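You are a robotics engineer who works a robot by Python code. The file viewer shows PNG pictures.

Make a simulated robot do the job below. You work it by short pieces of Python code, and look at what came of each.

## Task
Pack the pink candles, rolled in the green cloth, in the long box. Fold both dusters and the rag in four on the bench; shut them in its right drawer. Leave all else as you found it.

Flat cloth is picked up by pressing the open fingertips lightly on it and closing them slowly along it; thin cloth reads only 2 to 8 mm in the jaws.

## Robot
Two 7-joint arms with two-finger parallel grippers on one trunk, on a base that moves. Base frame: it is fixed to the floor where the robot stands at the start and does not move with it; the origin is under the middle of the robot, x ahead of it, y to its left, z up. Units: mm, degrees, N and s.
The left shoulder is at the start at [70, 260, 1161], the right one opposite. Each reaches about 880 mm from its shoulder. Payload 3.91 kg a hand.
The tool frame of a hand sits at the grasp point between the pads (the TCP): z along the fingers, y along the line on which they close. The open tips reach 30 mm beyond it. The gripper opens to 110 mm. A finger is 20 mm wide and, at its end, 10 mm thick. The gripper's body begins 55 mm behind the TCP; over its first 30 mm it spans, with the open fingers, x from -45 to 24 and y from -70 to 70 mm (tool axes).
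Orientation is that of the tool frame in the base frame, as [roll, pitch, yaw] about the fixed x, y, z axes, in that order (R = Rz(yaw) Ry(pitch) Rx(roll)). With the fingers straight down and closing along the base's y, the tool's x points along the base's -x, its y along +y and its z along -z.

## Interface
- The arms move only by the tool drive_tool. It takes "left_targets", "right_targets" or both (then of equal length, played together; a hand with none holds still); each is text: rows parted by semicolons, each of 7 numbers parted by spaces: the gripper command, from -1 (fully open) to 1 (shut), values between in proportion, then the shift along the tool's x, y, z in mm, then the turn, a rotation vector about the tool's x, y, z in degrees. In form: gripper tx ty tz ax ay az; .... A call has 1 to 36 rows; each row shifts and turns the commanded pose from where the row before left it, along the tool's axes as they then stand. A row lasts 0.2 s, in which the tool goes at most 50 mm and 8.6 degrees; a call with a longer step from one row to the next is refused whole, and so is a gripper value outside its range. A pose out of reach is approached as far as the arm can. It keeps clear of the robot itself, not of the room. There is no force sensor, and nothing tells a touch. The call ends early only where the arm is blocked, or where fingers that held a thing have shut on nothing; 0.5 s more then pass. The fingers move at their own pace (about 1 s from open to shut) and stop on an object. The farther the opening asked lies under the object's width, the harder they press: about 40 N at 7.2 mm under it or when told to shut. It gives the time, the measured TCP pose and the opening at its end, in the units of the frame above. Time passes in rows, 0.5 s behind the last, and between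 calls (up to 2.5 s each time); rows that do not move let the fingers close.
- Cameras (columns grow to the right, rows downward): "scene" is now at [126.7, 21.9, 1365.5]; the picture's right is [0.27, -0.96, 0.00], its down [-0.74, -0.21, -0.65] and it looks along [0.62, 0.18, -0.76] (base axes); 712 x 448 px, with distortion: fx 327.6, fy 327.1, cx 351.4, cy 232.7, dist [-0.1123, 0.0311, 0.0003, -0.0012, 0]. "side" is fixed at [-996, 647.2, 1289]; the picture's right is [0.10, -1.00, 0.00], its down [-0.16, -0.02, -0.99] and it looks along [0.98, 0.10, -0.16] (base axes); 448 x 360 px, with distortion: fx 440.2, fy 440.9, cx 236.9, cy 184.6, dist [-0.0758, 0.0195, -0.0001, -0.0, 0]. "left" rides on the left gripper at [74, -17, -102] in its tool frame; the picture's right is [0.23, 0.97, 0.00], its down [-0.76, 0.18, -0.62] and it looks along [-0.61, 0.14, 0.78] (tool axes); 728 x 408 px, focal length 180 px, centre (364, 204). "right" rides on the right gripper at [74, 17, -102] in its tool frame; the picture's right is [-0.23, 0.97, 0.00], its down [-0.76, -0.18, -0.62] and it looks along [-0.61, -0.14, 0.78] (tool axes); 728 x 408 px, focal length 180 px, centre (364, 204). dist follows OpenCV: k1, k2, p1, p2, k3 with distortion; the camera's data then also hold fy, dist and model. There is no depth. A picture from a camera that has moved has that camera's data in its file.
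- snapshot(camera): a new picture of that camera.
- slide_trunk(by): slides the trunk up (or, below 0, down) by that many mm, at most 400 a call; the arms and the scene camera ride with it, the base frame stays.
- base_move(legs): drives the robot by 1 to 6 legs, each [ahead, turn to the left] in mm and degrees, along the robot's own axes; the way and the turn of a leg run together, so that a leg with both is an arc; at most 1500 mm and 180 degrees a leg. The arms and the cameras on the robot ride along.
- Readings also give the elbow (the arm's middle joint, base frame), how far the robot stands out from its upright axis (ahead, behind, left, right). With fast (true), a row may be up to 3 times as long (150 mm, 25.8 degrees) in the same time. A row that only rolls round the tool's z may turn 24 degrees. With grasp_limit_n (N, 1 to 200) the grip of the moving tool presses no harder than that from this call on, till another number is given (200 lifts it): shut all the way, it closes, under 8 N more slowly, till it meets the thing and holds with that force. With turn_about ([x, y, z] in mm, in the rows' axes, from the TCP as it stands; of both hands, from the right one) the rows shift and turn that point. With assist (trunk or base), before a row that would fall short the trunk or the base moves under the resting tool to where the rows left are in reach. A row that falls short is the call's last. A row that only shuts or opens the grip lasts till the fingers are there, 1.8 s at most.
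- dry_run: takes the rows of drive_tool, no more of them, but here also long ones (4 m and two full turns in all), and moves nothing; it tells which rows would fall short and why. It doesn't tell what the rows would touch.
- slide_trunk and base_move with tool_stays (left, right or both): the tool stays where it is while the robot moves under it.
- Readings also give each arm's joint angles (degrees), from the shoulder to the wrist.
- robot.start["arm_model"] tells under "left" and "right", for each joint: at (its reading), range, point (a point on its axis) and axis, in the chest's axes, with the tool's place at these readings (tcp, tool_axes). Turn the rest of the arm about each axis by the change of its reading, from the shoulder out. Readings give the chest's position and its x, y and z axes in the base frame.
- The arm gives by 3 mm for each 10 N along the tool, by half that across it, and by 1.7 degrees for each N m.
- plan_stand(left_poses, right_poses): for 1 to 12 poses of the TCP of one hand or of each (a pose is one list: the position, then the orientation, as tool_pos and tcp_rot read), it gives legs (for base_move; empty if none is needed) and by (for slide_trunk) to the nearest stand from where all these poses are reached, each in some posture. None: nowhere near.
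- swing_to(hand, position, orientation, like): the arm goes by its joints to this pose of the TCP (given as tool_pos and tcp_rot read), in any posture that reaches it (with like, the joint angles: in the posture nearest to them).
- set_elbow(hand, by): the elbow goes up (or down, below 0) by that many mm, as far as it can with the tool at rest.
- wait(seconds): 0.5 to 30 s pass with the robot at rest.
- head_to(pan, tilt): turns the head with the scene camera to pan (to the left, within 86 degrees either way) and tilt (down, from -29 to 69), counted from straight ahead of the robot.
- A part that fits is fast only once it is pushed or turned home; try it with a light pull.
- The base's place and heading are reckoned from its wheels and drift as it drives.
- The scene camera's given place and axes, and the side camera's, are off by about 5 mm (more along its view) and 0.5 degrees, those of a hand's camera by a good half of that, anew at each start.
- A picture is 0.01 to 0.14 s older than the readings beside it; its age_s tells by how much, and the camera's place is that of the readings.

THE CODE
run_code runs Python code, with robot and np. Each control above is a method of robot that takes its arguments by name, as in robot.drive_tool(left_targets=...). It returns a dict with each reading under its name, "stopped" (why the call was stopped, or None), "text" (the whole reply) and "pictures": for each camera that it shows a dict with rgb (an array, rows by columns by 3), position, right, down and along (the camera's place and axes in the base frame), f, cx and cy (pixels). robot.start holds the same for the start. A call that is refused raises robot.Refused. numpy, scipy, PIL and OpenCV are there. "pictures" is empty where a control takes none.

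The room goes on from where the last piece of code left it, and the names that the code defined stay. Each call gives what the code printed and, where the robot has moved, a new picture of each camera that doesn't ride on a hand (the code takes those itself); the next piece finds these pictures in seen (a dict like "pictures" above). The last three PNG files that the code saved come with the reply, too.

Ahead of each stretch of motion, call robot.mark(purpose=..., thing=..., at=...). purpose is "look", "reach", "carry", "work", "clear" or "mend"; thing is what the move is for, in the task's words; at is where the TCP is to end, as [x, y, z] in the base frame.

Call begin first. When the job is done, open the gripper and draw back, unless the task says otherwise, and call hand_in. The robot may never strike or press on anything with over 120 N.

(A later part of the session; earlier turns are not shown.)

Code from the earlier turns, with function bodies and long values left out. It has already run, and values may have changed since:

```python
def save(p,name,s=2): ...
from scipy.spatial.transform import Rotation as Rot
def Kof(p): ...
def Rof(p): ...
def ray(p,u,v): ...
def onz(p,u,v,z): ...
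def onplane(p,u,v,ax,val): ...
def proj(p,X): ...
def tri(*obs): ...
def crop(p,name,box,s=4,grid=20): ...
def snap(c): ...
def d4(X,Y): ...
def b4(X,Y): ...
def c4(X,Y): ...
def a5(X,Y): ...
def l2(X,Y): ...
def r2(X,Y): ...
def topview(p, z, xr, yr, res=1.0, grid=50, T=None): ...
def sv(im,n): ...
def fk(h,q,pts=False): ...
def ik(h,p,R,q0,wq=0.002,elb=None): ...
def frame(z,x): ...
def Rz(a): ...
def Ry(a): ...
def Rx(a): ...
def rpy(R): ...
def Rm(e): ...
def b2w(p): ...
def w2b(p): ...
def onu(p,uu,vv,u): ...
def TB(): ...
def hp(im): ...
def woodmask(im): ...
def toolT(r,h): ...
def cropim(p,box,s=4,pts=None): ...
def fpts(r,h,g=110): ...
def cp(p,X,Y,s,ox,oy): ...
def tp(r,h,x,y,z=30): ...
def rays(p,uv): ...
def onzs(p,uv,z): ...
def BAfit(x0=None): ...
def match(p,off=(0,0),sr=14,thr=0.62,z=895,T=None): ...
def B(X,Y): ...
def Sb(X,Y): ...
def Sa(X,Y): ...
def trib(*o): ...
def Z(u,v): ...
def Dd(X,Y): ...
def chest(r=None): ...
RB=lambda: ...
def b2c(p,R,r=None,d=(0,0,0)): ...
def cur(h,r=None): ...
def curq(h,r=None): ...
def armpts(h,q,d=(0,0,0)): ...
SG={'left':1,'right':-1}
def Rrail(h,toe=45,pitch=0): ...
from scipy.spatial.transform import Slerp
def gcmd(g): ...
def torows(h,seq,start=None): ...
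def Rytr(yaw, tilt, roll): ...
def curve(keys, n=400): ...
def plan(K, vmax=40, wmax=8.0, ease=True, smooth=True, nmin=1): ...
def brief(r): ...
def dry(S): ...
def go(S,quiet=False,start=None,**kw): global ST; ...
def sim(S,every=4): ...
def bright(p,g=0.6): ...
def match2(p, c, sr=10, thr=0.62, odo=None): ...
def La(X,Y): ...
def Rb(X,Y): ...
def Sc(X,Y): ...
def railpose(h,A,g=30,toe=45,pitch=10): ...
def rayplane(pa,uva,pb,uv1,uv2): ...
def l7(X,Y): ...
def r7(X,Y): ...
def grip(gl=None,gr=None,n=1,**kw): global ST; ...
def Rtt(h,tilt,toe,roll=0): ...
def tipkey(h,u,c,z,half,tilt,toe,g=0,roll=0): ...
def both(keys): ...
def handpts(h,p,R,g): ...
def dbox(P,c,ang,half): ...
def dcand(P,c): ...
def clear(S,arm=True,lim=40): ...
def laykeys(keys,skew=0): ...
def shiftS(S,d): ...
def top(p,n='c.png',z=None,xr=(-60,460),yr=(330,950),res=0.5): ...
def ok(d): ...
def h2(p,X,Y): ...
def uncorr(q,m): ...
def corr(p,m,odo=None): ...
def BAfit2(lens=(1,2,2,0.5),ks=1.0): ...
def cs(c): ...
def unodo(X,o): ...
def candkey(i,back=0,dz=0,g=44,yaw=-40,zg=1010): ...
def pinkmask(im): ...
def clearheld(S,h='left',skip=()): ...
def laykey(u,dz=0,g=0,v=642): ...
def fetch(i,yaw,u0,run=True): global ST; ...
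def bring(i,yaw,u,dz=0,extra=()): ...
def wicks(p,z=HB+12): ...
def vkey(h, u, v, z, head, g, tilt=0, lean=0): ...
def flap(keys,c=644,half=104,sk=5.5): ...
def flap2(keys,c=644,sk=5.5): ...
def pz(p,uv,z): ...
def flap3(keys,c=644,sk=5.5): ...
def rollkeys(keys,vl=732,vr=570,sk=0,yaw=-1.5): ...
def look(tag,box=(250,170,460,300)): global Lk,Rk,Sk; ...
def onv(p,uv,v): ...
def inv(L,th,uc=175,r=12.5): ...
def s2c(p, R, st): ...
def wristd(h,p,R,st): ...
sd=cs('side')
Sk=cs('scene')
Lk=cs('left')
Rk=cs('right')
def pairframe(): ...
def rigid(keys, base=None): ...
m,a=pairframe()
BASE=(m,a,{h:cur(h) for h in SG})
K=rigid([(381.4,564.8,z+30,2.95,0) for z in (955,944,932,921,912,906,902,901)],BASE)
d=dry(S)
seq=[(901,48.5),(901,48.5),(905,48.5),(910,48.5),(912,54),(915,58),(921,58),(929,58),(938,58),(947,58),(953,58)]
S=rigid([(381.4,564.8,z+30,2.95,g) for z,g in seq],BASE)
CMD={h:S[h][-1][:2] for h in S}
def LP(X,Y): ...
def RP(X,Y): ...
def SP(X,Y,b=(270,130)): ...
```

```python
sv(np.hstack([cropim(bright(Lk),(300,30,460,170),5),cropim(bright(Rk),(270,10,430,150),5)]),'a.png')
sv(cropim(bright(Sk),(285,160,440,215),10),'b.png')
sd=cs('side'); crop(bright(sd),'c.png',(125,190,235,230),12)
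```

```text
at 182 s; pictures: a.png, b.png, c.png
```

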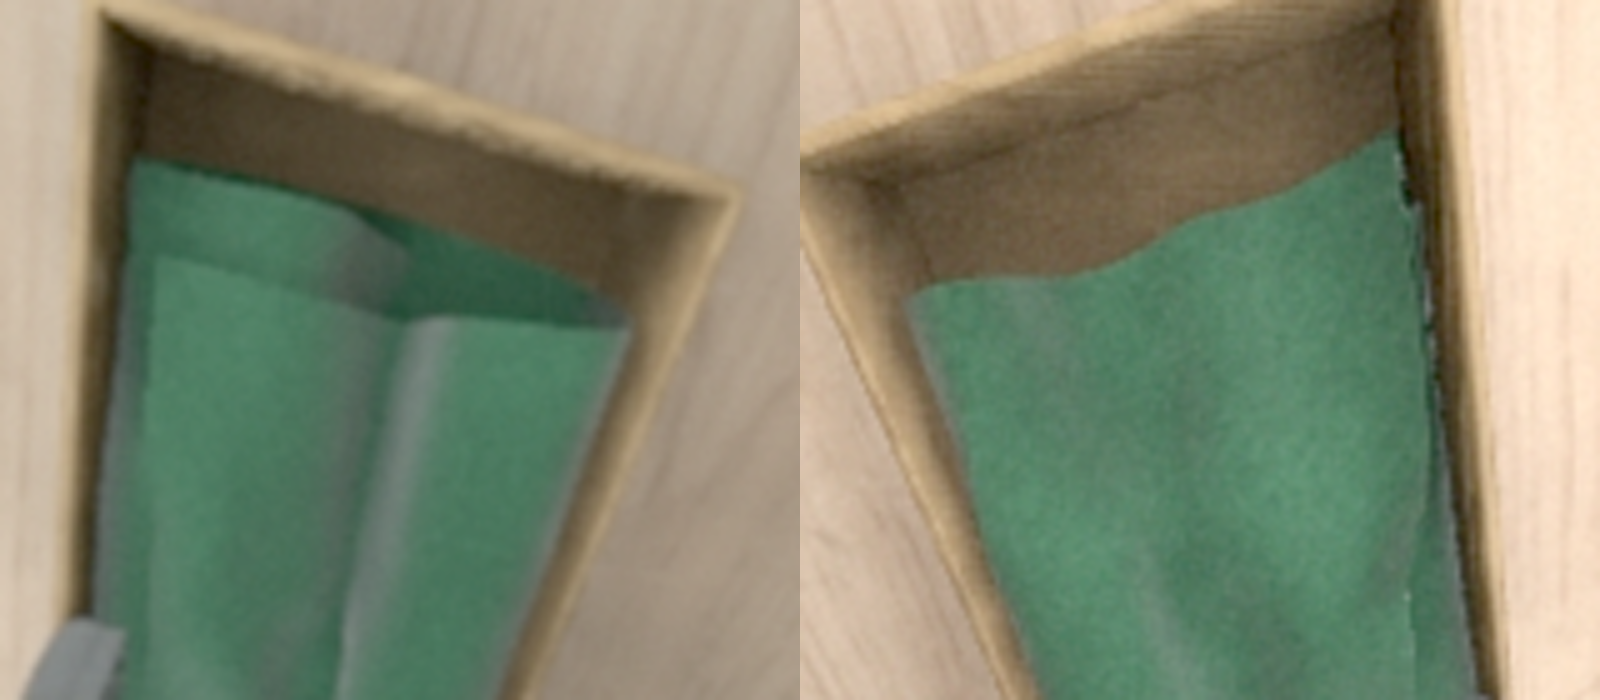

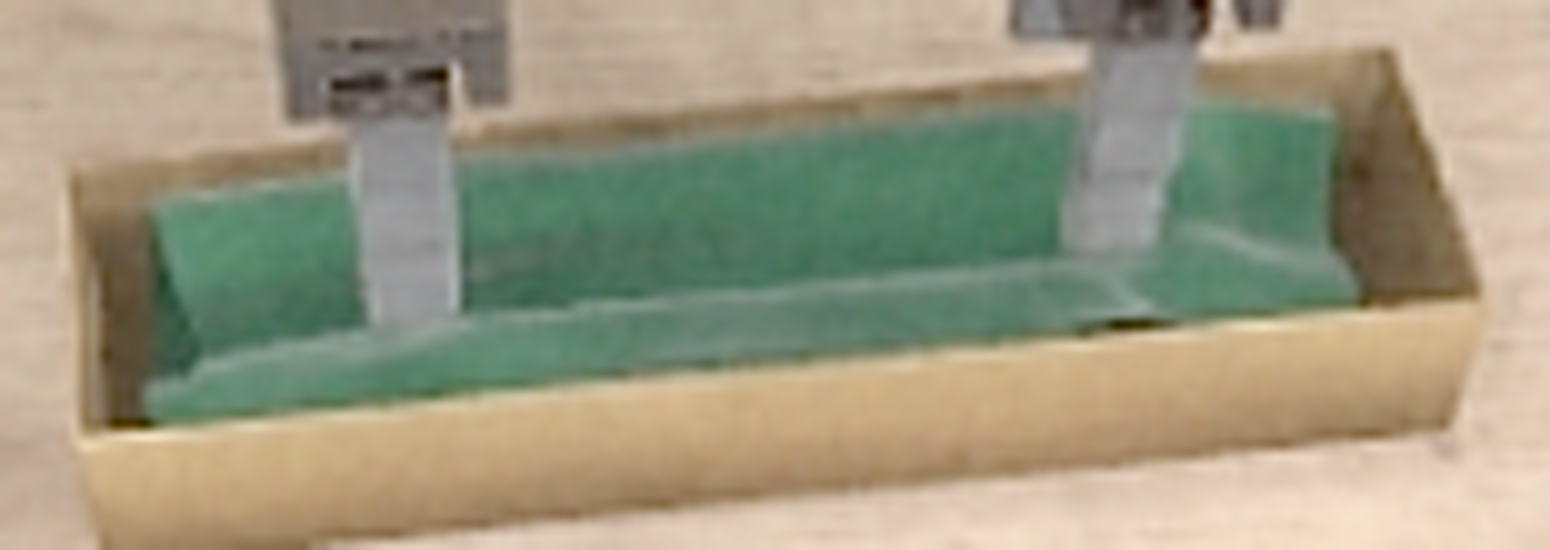

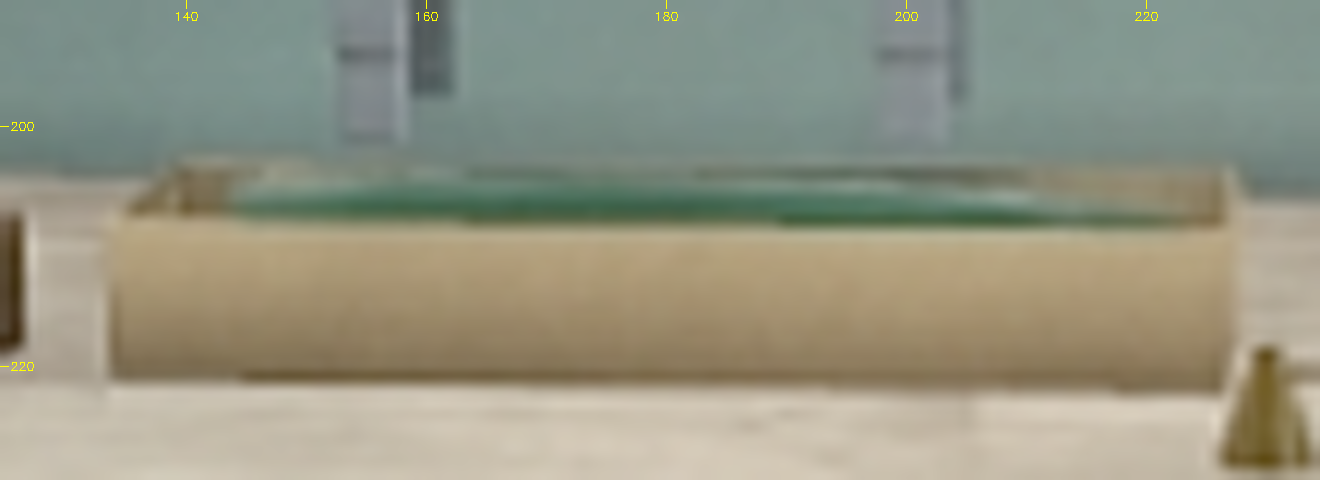

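```python
def R_(h,toe,pitch=10): return Rytr(-SG[h]*toe,pitch,0)
PRE={'left':(np.array([472,605,1100.]),R_('left',45),30),'right':(np.array([466,232,1100.]),R_('right',38),30)}
K={}
for h in SG:
    p0,R0=cur(h); sl=Slerp([0,1],Rot.from_matrix([R0,PRE[h][1]]))
    mid=(p0+PRE[h][0])/2+np.array([-25,0,12]) 
    K[h]=[(p0+np.array([-2,0,25])+(PRE[h][0]-p0)*np.array([0,0.1,0]),sl(0.1).as_matrix(),50),(mid,sl(0.55).as_matrix(),40),PRE[h]]
S=plan(K,vmax=36,wmax=8); clear(S); d=dry(S); sim(S,4)
top(Sk,'a.png',xr=(-20,460),yr=(100,1080),res=0.7)
```

```text
left {'box': (29.1, 0)} ikerr 0.0 qmin [  91.   -9. -136.   46.  -66.  -50.  -74.] qmax [ 106.   14. -122.   93.   28.   22.   63.]
right {'box': (29.7, 0)} ikerr 0.0 qmin [  84.   -2. -135.   48.  -63.  -33.  -72.] qmax [ 106.   45. -125.   98.   39.   24.   45.]
20 rows: every row is in reach
left 0 tcp [376. 644. 991.] q [  93.   -9. -123.   46.  -66.   22.   63.] elb [ 183.  788. 1322.] j5 [ 336.  626. 1251.] err 0.0
left 4 tcp [ 378.  636. 1026.] q [ 101.   -6. -125.   72.  -60.   -2.   60.] elb [ 184.  807. 1374.] j5 [ 274.  617. 1272.] err 0.0
left 8 tcp [ 392.  629. 1044.] q [ 106.   -6. -133.   86.  -50.  -25.   48.] elb [ 180.  810. 1398.] j5 [ 236.  632. 1256.] err 0.0
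left 12 tcp [ 411.  621. 1065.] q [ 104.    1. -136.   93.  -30.  -47.   12.] elb [ 191.  856. 1388.] j5 [ 239.  689. 1231.] err 0.0
left 16 tcp [ 446.  611. 1087.] q [  95.   13. -136.   88.   16.  -41.  -54.] elb [ 199.  934. 1331.] j5 [ 277.  779. 1174.] err 0.0
left 19 tcp [ 472.  605. 1100.] q [  91.   14. -135.   76.   28.  -22.  -74.] elb [ 198.  944. 1305.] j5 [ 311.  806. 1154.] err 0.0
right 0 tcp [385. 477. 991.] q [  94.   -2. -126.   48.  -63.   24.   45.] elb [ 157.  389. 1327.] j5 [ 348.  501. 1250.] err 0.0
right 4 tcp [ 386.  427. 1026.] q [ 103.   12. -128.   80.  -52.   -4.   39.] elb [ 143.  301. 1384.] j5 [ 289.  447. 1275.] err 0.0
right 8 tcp [ 395.  382. 1045.] q [ 106.   23. -135.   95.  -33.  -27.   14.] elb [ 116.  230. 1397.] j5 [ 245.  368. 1259.] err 0.0
right 12 tcp [ 411.  329. 1065.] q [ 101.   39. -135.   97.   -1.  -30.  -38.] elb [  64.  137. 1354.] j5 [ 211.  251. 1212.] err 0.0
right 16 tcp [ 442.  271. 1087.] q [  93.   45. -135.   79.   25.   -2.  -69.] elb [  39.  108. 1311.] j5 [ 215.  151. 1163.] err 0.0
right 19 tcp [ 466.  232. 1100.] q [  84.   42. -131.   53.   39.   24.  -72.] elb [  52.  125. 1266.] j5 [ 244.   96. 1136.] err 0.0
at 182 s; pictures: scene, side, a.png
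```

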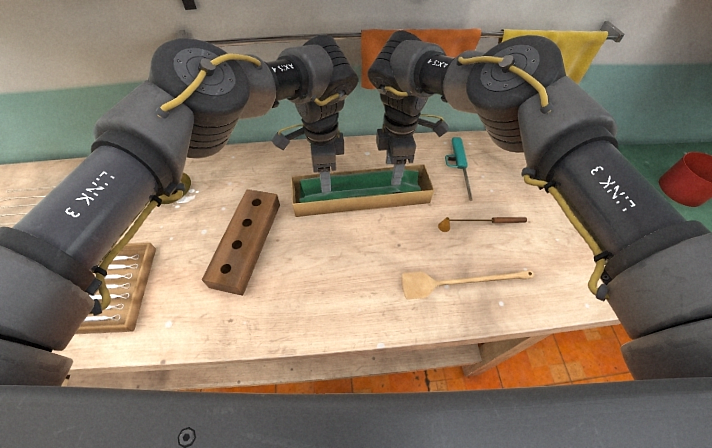

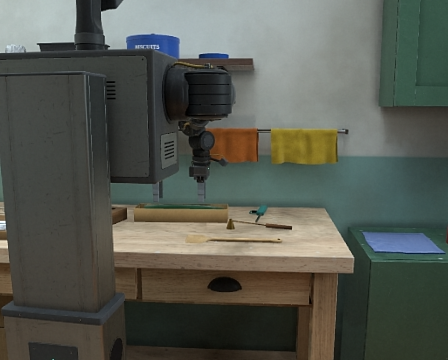

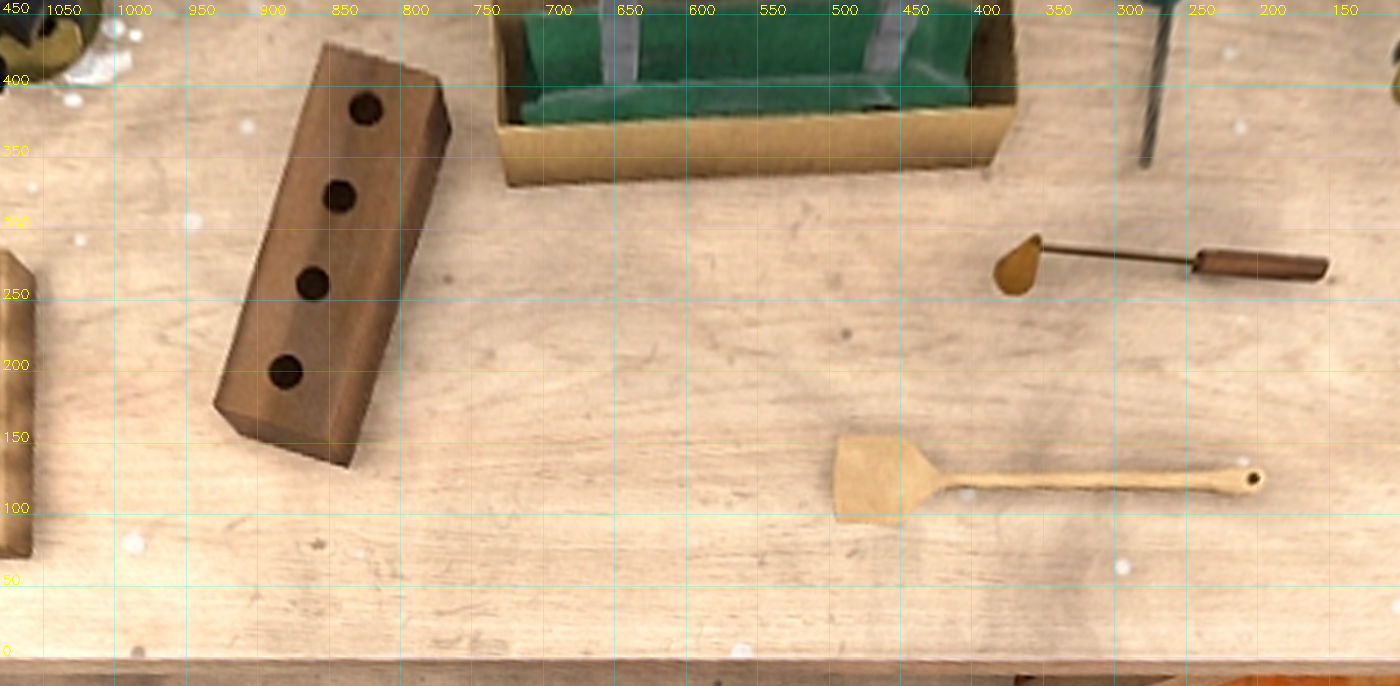

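```python
robot.mark(purpose='reach',thing='orange duster',at=b2w([535,545,1095]).tolist())
go(S)
Lk=cs('left'); Rk=cs('right'); Sk=cs('scene'); O1=(Lk,Rk,Sk)
sv(np.vstack([cropim(Lk,(200,0,680,230),3),cropim(Rk,(50,0,530,230),3)]),'a.png'); crop(Sk,'b.png',(330,10,540,130),7)
```

```text
left [ 472.3  605.2 1100.4] z [ 70. -70. -18.] x [ 13. -13.  98.] gap 31.9 q [  94.   12. -141.   77.   30.  -24.  -69.] elb [ 198.  932. 1319.]
right [ 465.9  231.6 1099.3] z [ 77.  61. -18.] x [14. 11. 98.] gap 30.8 q [  82.   44. -121.   56.   30.   26.  -78.] elb [  42.  117. 1258.]
t 186.4 stopped None chest [-270.6  648.1 1313.6]
at 186 s; pictures: scene, side, a.png, b.png
```

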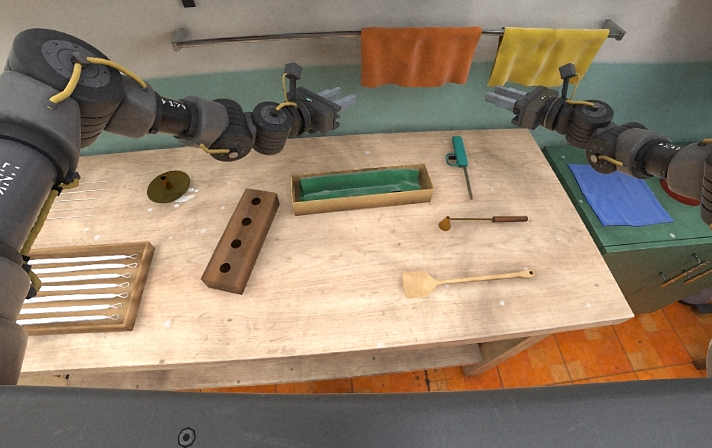

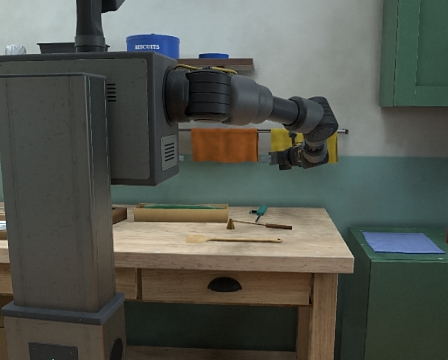

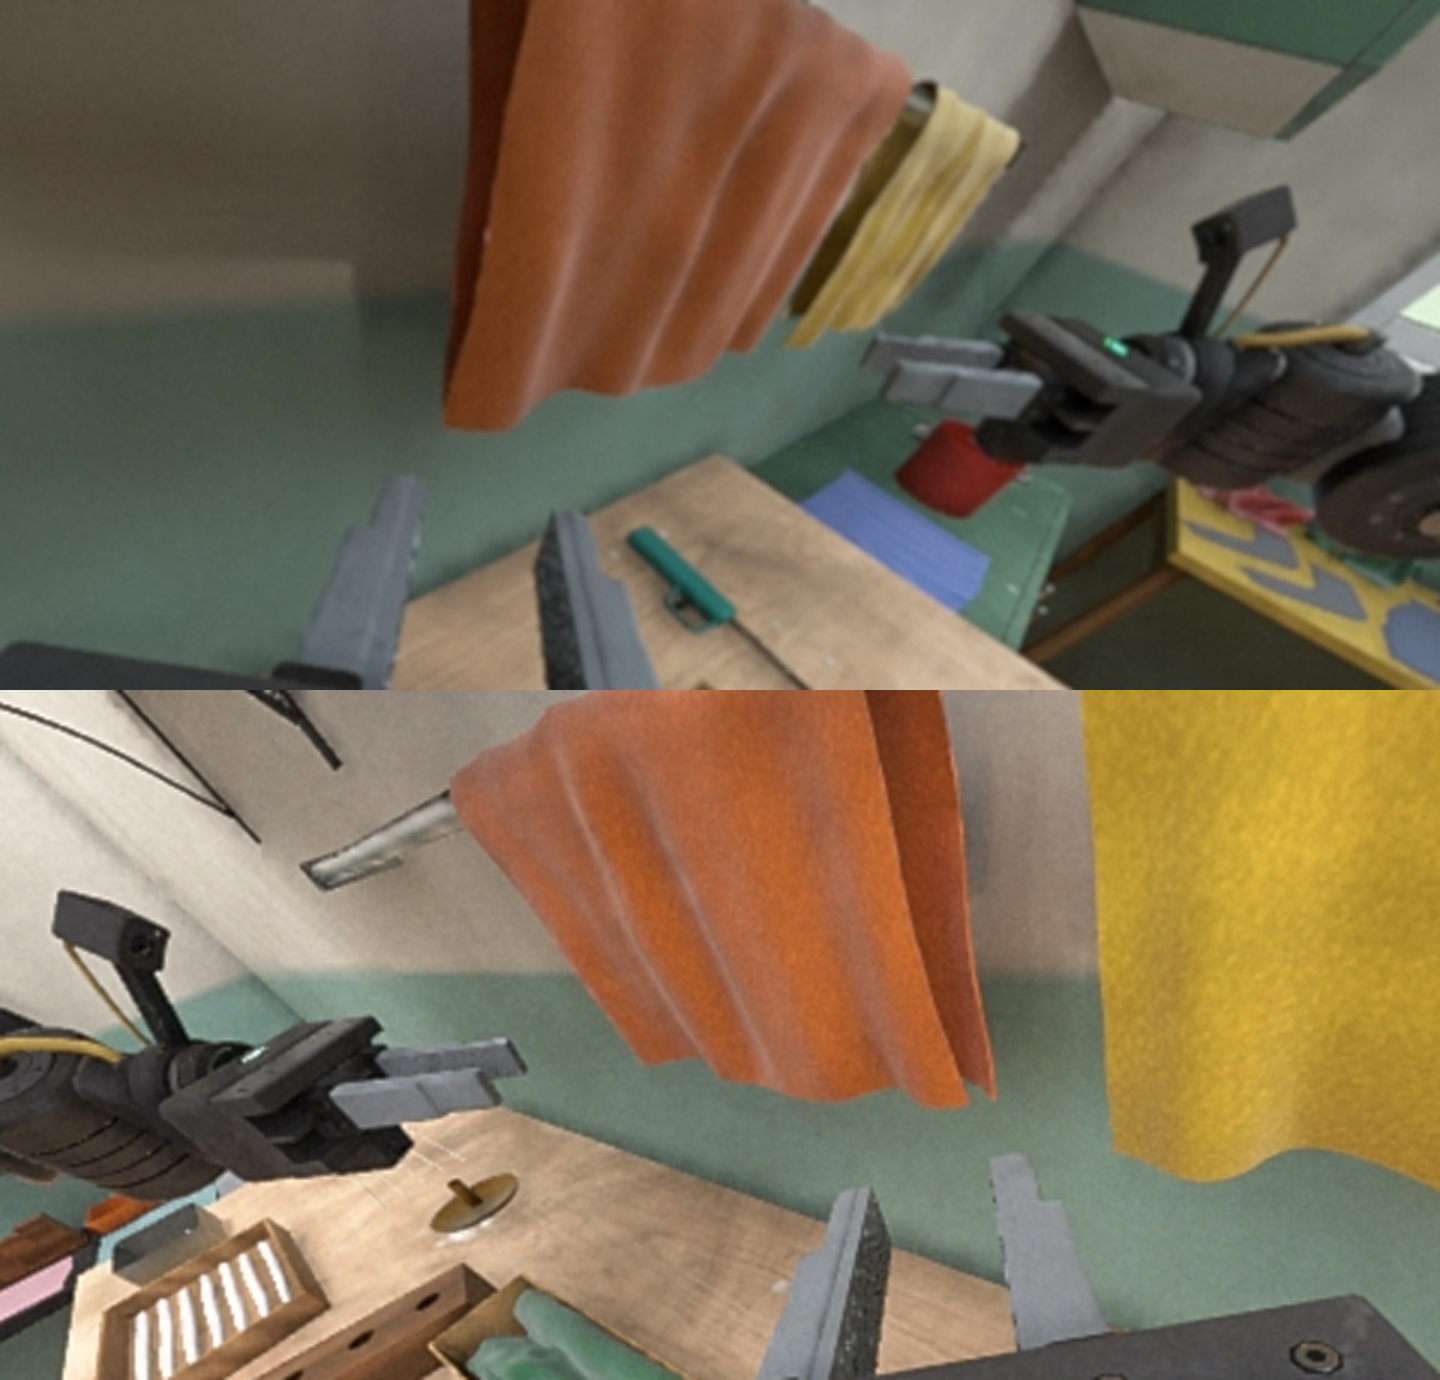

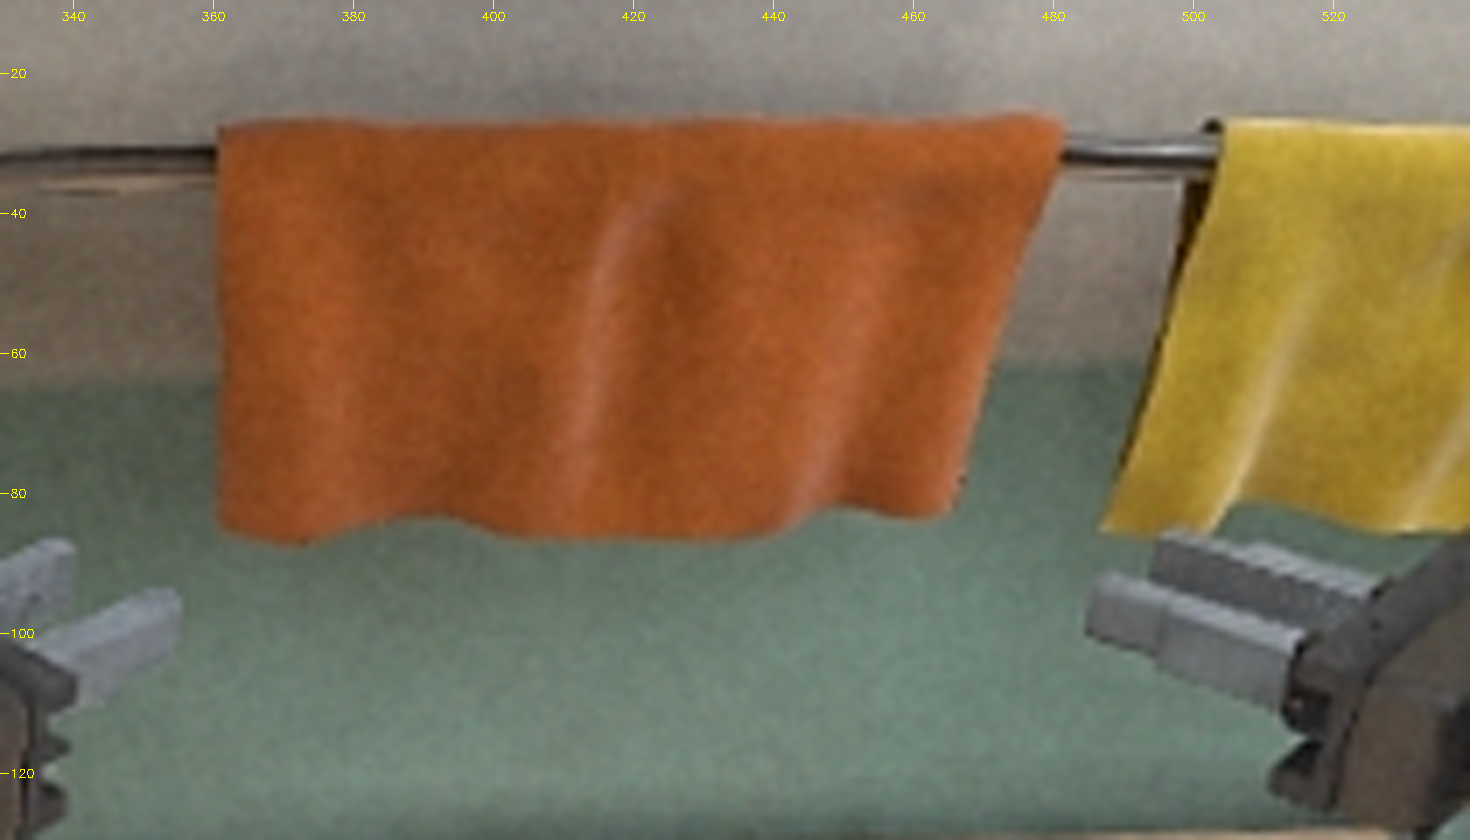

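```python
LP=lambda X,Y:(Lk,*cp(Lk,X,Y,3,200,0)); RP=lambda X,Y:(Rk,*cp(Rk,X,Y-690,3,50,0)); SP=lambda X,Y:(Sk,*cp(Sk,X,Y,7,330,10))
print('LF',trib(LP(447,424),RP(645,1063),SP(220,526)))
print('RF',trib(LP(750,350),RP(968,1103),SP(948,515)))
print('RB',[onv(Rk,RP(996,1099)[1:],v) for v in(278,282,286,290)])
print('RF',[onv(Rk,RP(968,1103)[1:],v) for v in(278,282,286,290)])
for X,Y in((447,424),(460,380),(480,280),(500,120),(525,0)): print('Lfront edge',onv(Lk,LP(X,Y)[1:],543))
for X,Y in((444,400),(452,300),(465,160),(470,0)): print('Lrear edge',onv(Lk,LP(X,Y)[1:],543))
sv(np.hstack([cropim(bright(Lk),(330,70,400,160),10),cropim(bright(Rk),(330,60,400,150),10)]),'a.png')
```

```text
LF (array([ 556. ,  542.6, 1075.6]), [2.7, 4.0, 2.4])
RF (array([ 552.9,  287.1, 1077.3]), [1.1, 2.2, 1.1])
RB [array([ 560.,  278., 1078.]), array([ 565.,  282., 1075.]), array([ 571.,  286., 1071.]), array([ 576.,  290., 1067.])]
RF [array([ 544.,  278., 1087.]), array([ 548.,  282., 1083.]), array([ 553.,  286., 1080.]), array([ 558.,  290., 1076.])]
Lfront edge [ 555.  543. 1079.]
Lfront edge [ 553.  543. 1098.]
Lfront edge [ 552.  543. 1130.]
Lfront edge [ 556.  543. 1167.]
Lfront edge [ 555.  543. 1188.]
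Lrear edge [ 559.  543. 1087.]
Lrear edge [ 563.  543. 1120.]
Lrear edge [ 567.  543. 1155.]
Lrear edge [ 574.  543. 1185.]
at 186 s; pictures: a.png
```

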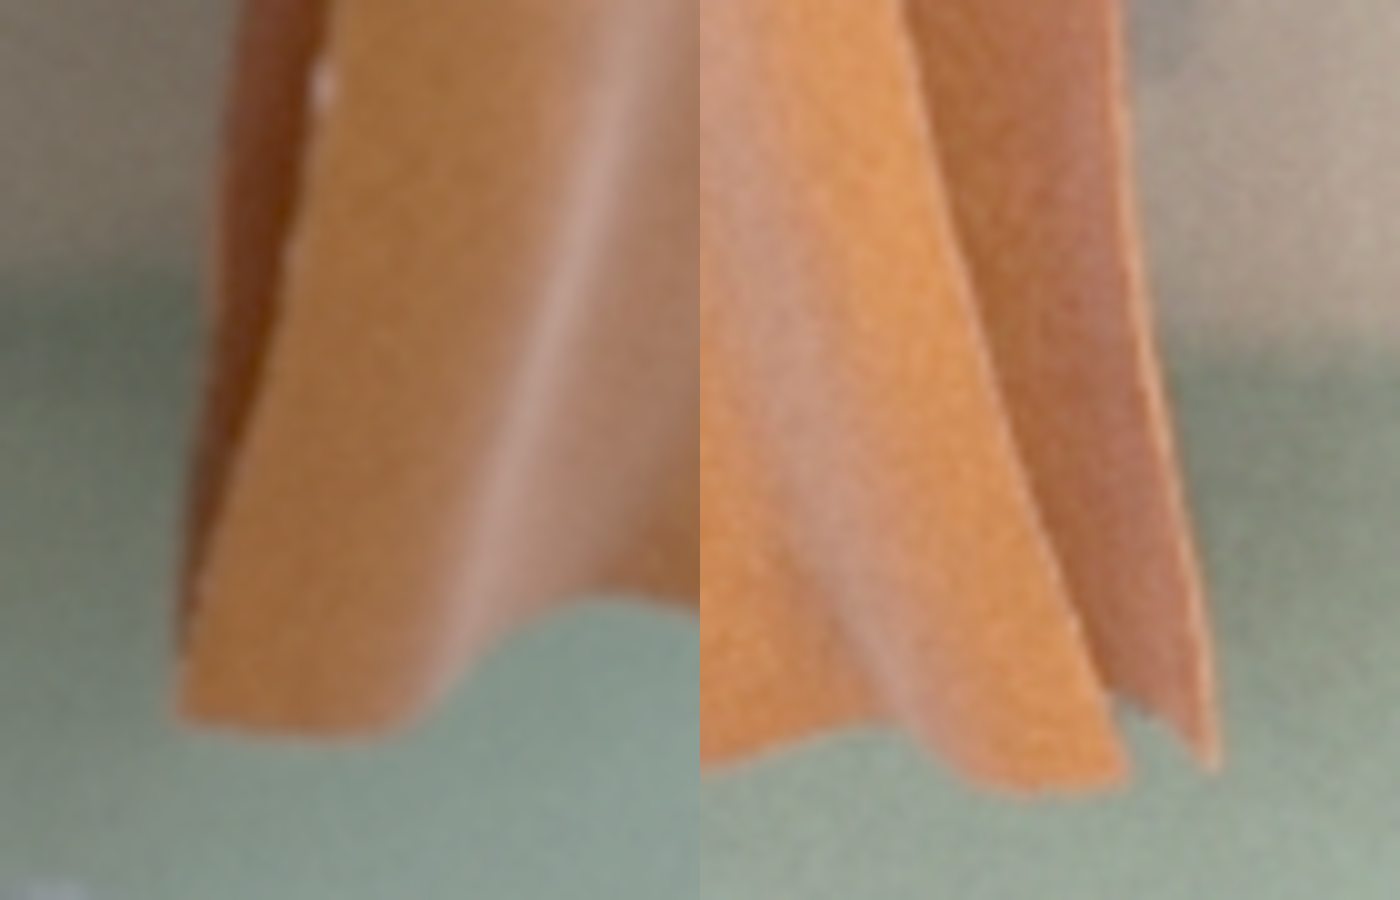

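```python
sv(np.vstack([topview(p,1077,(500,610),(200,620),0.3,10,TB()) for p in(Lk,Rk,Sk)]),'a.png')
```

```text
at 186 s; pictures: a.png
```

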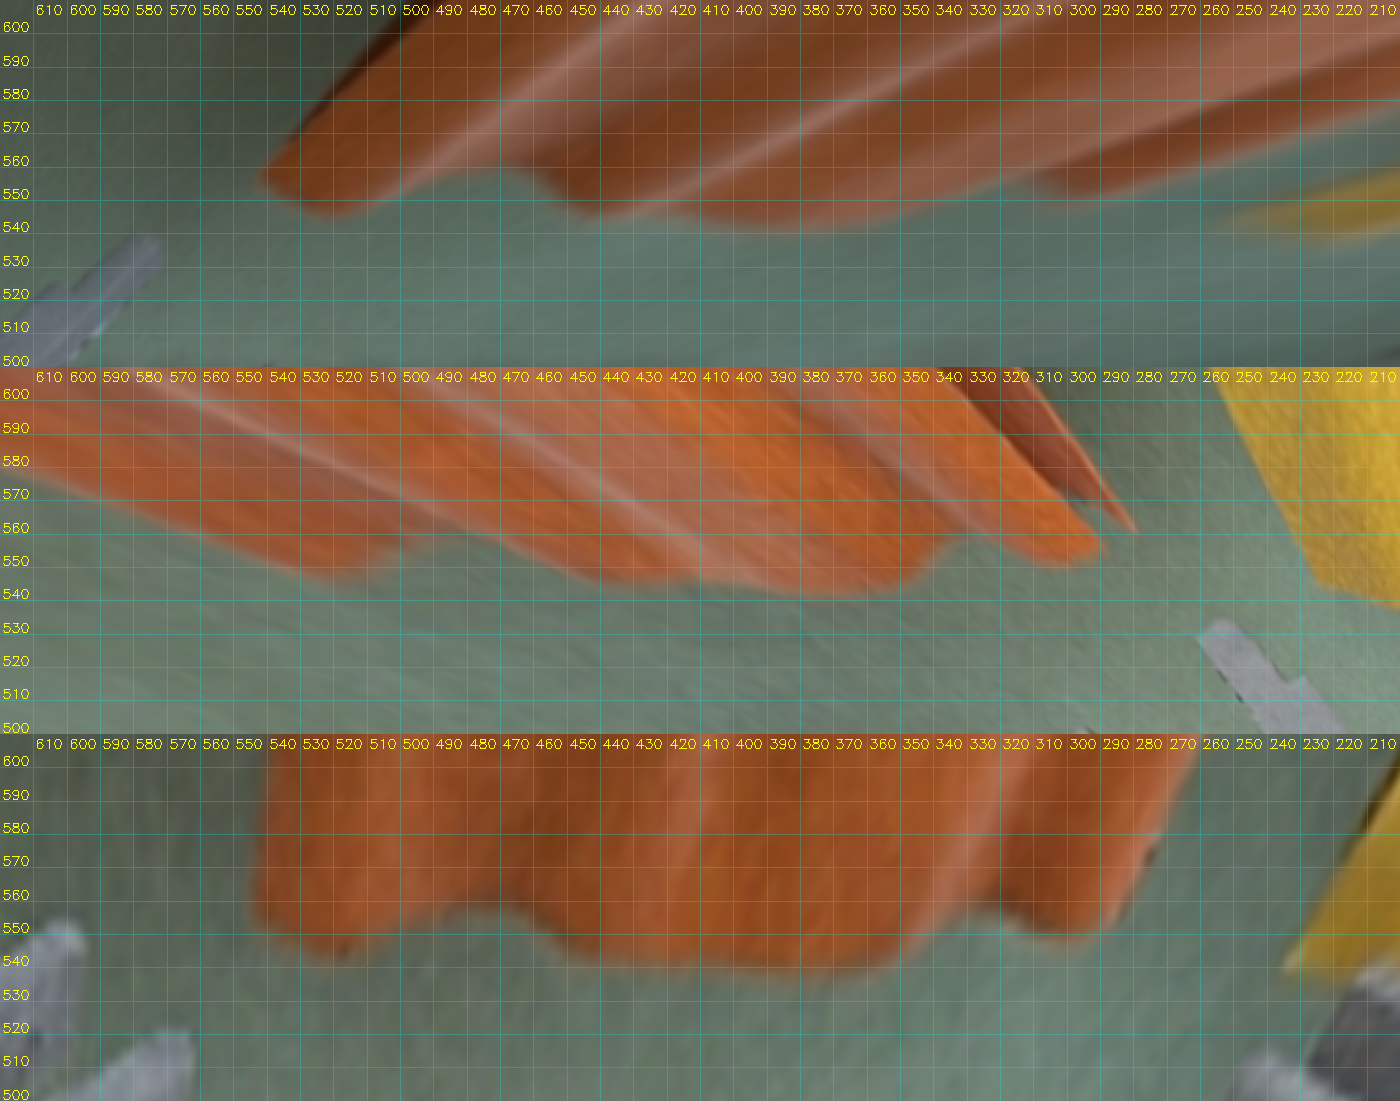

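```python
TOE={'left':45,'right':40}
K={'left':[railpose('left',[540,566,1093],toe=45),railpose('left',[560,556,1092],toe=45)],
   'right':[railpose('right',[538,264,1093],toe=39),railpose('right',[557,270,1092],toe=40)]}
S=plan(K,vmax=18); clear(S); d=dry(S)
if ok(d['text']):
    go(S); Lk=cs('left'); Rk=cs('right'); Sk=cs('scene'); O2=(Lk,Rk,Sk)
    sv(np.hstack([cropim(bright(Lk),(290,60,430,230),5),cropim(bright(Rk),(300,60,440,230),5)]),'a.png'); crop(Sk,'b.png',(330,10,540,130),7)
```

```text
left {} ikerr 0.0 qmin [  87.    5. -135.   54.   23.  -22.  -72.] qmax [  92.   13. -133.   74.   27.  -12.  -66.]
right {} ikerr 0.0 qmin [  75.   29. -121.   28.   27.   27.  -78.] qmax [  82.   42. -110.   54.   30.   40.  -76.]
5 rows: every row is in reach
left [ 528.4  566.4 1097.2] z [ 70. -70. -17.] x [ 12. -12.  99.] gap 31.9 q [  84.    8. -123.   55.   19.  -10.  -74.] elb [ 196.  896. 1257.]
right [ 525.1  262.4 1097.8] z [ 76.  63. -17.] x [13. 11. 99.] gap 30.8 q [  76.   30. -112.   29.   28.   39.  -75.] elb [  94.  195. 1216.]
t 187.8 stopped None chest [-270.6  648.2 1311.7]
at 188 s; pictures: scene, side, a.png, b.png
```

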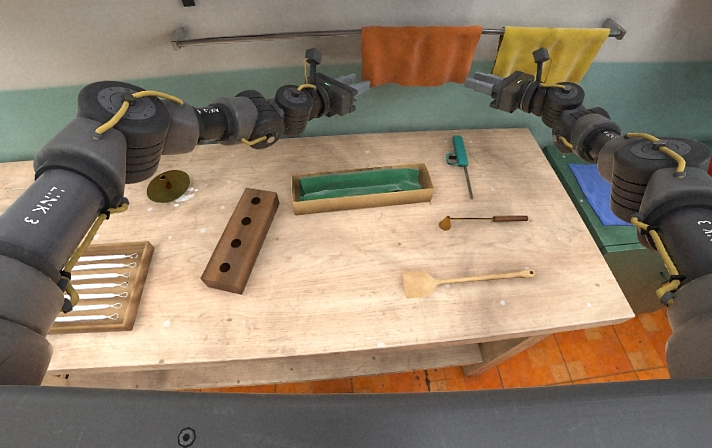

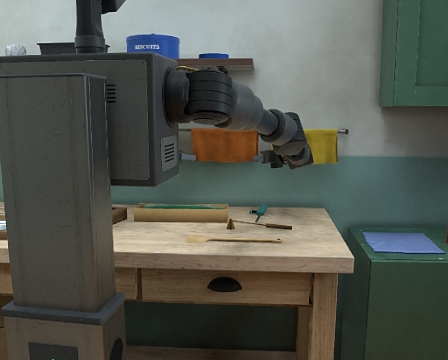

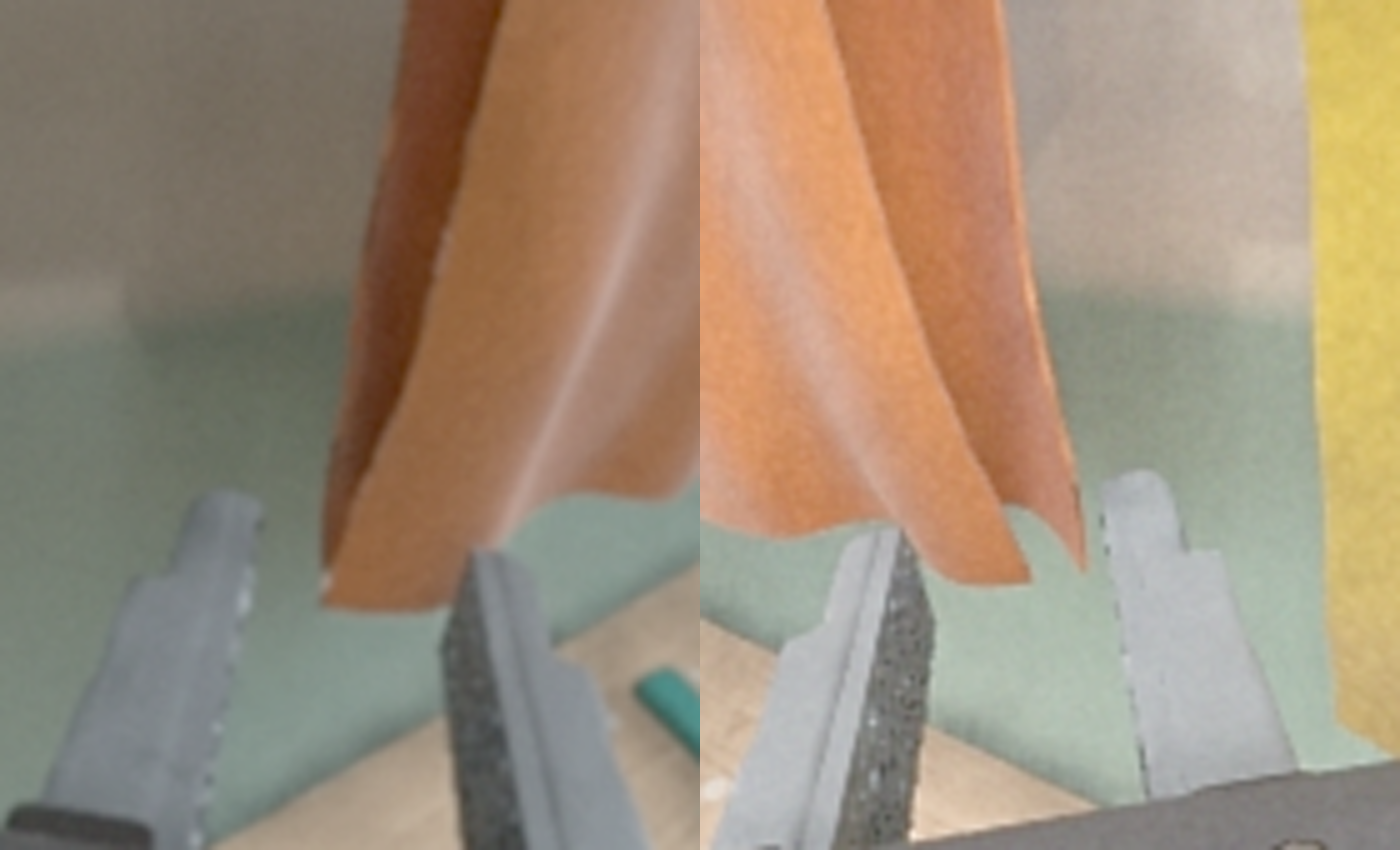

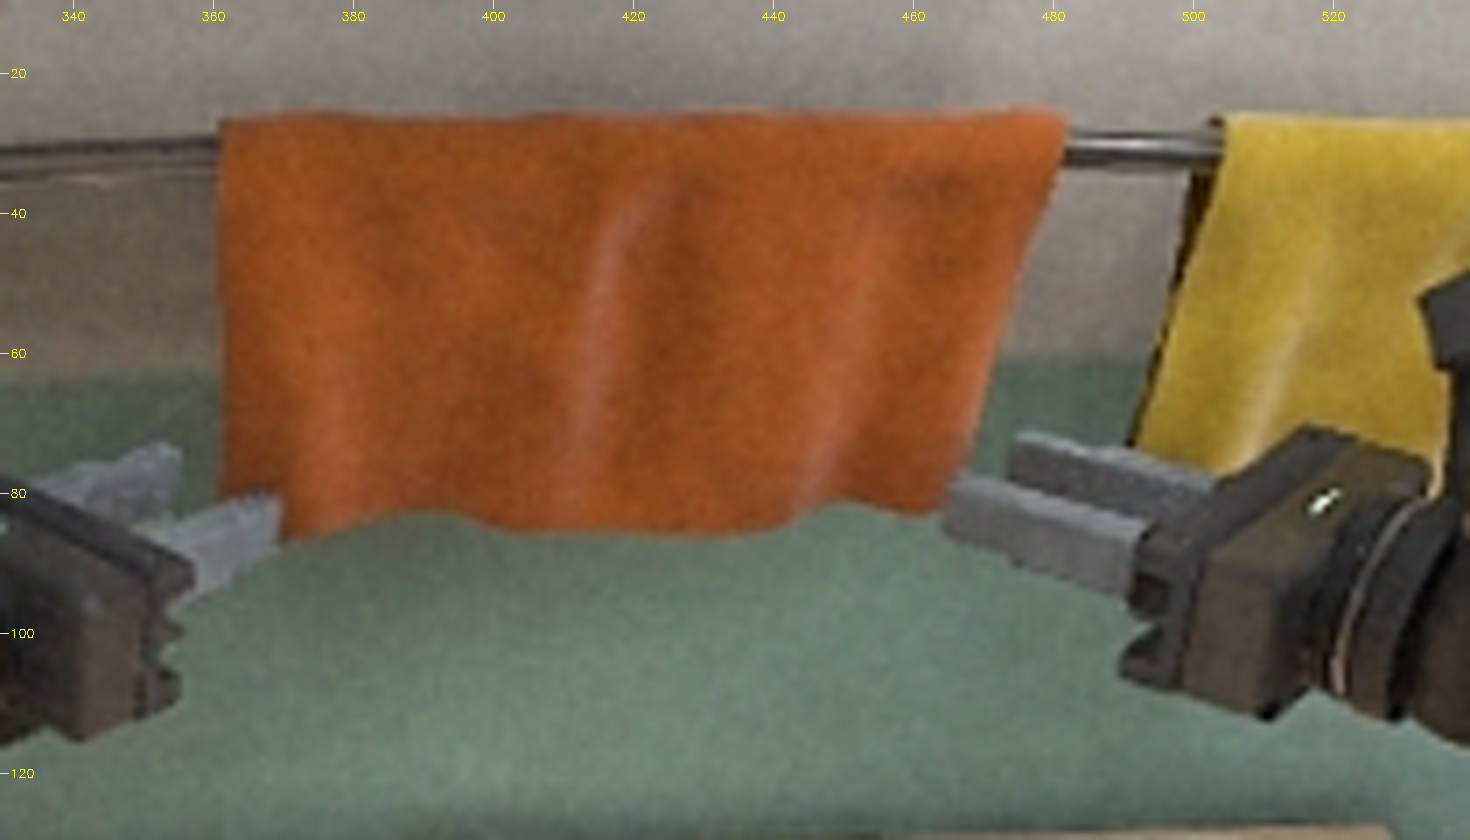

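```python
L1=lambda X,Y:(O1[0],*cp(0,X,Y,10,330,70)); R1=lambda X,Y:(O1[1],*cp(0,X-700,Y,10,330,60))
L2=lambda X,Y:(O2[0],*cp(0,X,Y,5,290,60)); R2=lambda X,Y:(O2[1],*cp(0,X-700,Y,5,300,60))
print('LF',trib(L1(176,718),L2(321,604)),'LB',trib(L1(176,665),L2(322,572)))
print('RF',trib(R1(1128,776),R2(1031,581)),'RB',trib(R1(1217,772),R2(1086,572)))
# horizontal slices: overlay both stops
def slices(A,B,zs,ur,vr,res=0.2):
    return np.hstack([np.vstack([topview(bright(p),z,ur,vr,res,10,TB()) for p in(A,B)]) for z in zs])
sv(slices(O1[0],O2[0],(1085,1100,1115,1130),(530,600),(505,575)),'a.png')
sv(slices(O1[1],O2[1],(1085,1100,1115,1130),(530,600),(250,320)),'b.png')
```

```text
LF (array([ 558.9,  540.9, 1075.8]), [0.1, 0.1]) LB (array([ 561.9,  539.5, 1080.6]), [0.1, 0.1])
RF (array([ 553.9,  286.1, 1079.4]), [0.3, 0.3]) RB (array([ 564.3,  281.8, 1074.3]), [0.0, 0.0])
at 188 s; pictures: a.png, b.png
```

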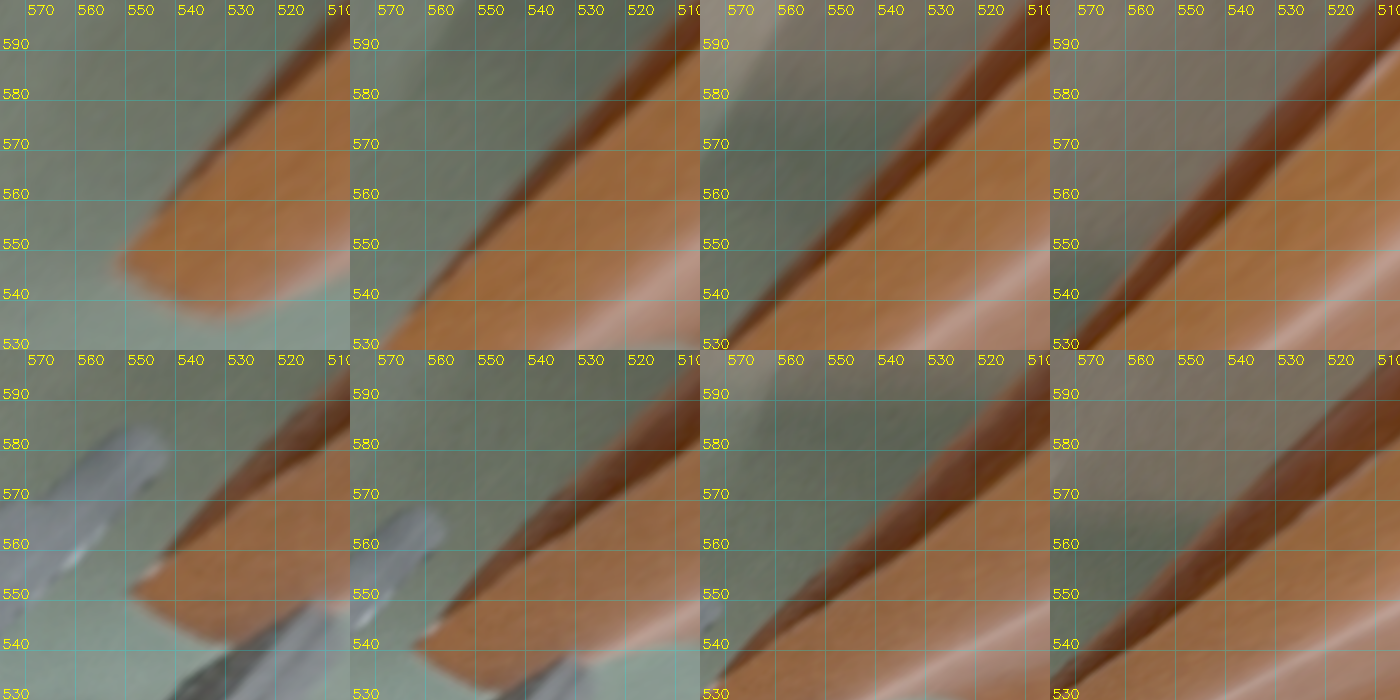

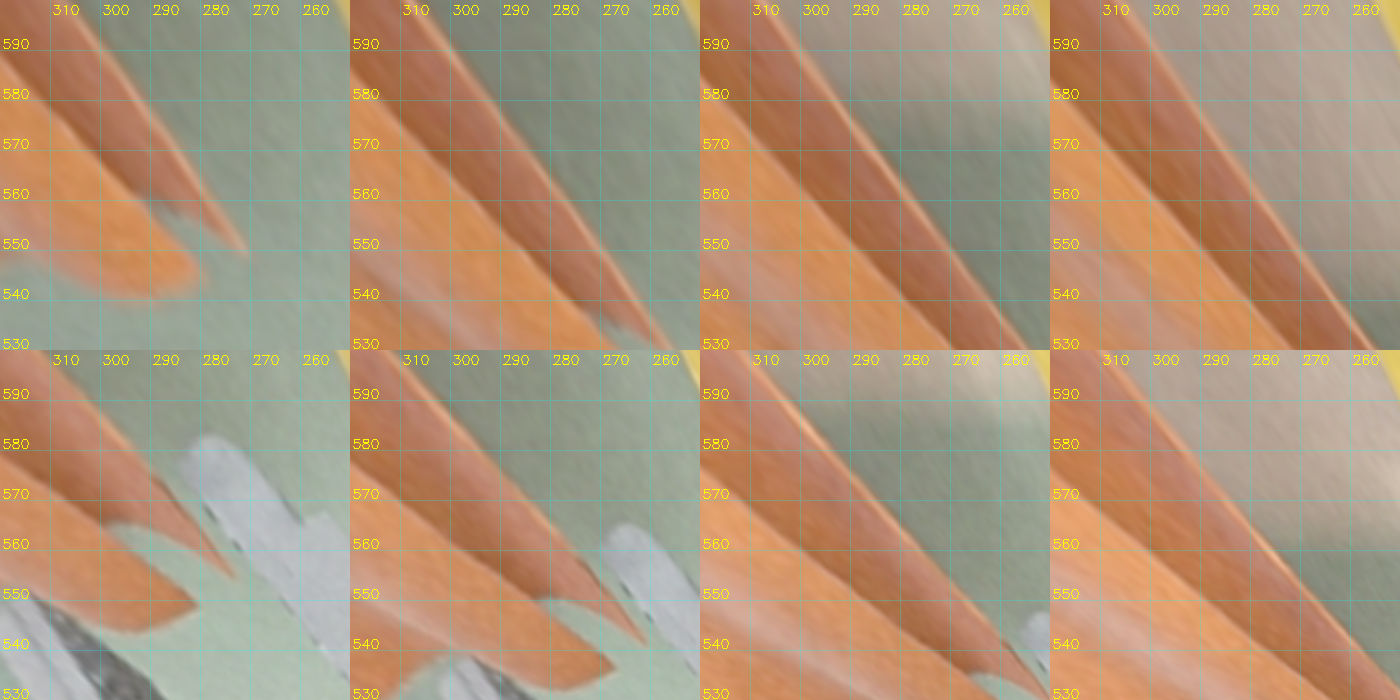

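```python
AL=[(559,555,1108),(558.5,552,1124),(558.5,543,1126),(558.5,534,1123),(558.5,530,1112),(558,529,1100),(557.5,529,1092),(557.5,529,1090)]
AR=[(557,272,1092),(557,276,1092),(557,281,1092),(557,286,1092),(557,291,1092),(557,295,1092),(557,298,1092),(557,299,1092)]
S={'left':[railpose('left',A,toe=45) for A in AL],'right':[railpose('right',A,toe=40) for A in AR]}
d=dry(S)
if ok(d['text']):
    go(S); Lk=cs('left'); Rk=cs('right'); Sk=cs('scene')
    sv(np.hstack([cropim(bright(Lk),(290,60,430,230),5),cropim(bright(Rk),(300,60,440,230),5)]),'a.png'); crop(Sk,'b.png',(330,10,540,130),7)
```

```text
8 rows: every row is in reach
left [ 526.   538.7 1094.8] z [ 70. -70. -18.] x [ 12. -13.  98.] gap 31.9 q [  83.    4. -122.   52.   17.  -10.  -74.] elb [ 194.  872. 1251.]
right [ 524.3  291.3 1097. ] z [ 75.  63. -17.] x [13. 11. 99.] gap 30.8 q [  78.   30. -115.   37.   28.   33.  -76.] elb [  93.  189. 1227.]
t 190.3 stopped None chest [-270.4  648.2 1311.7]
at 190 s; pictures: scene, side, a.png, b.png
```

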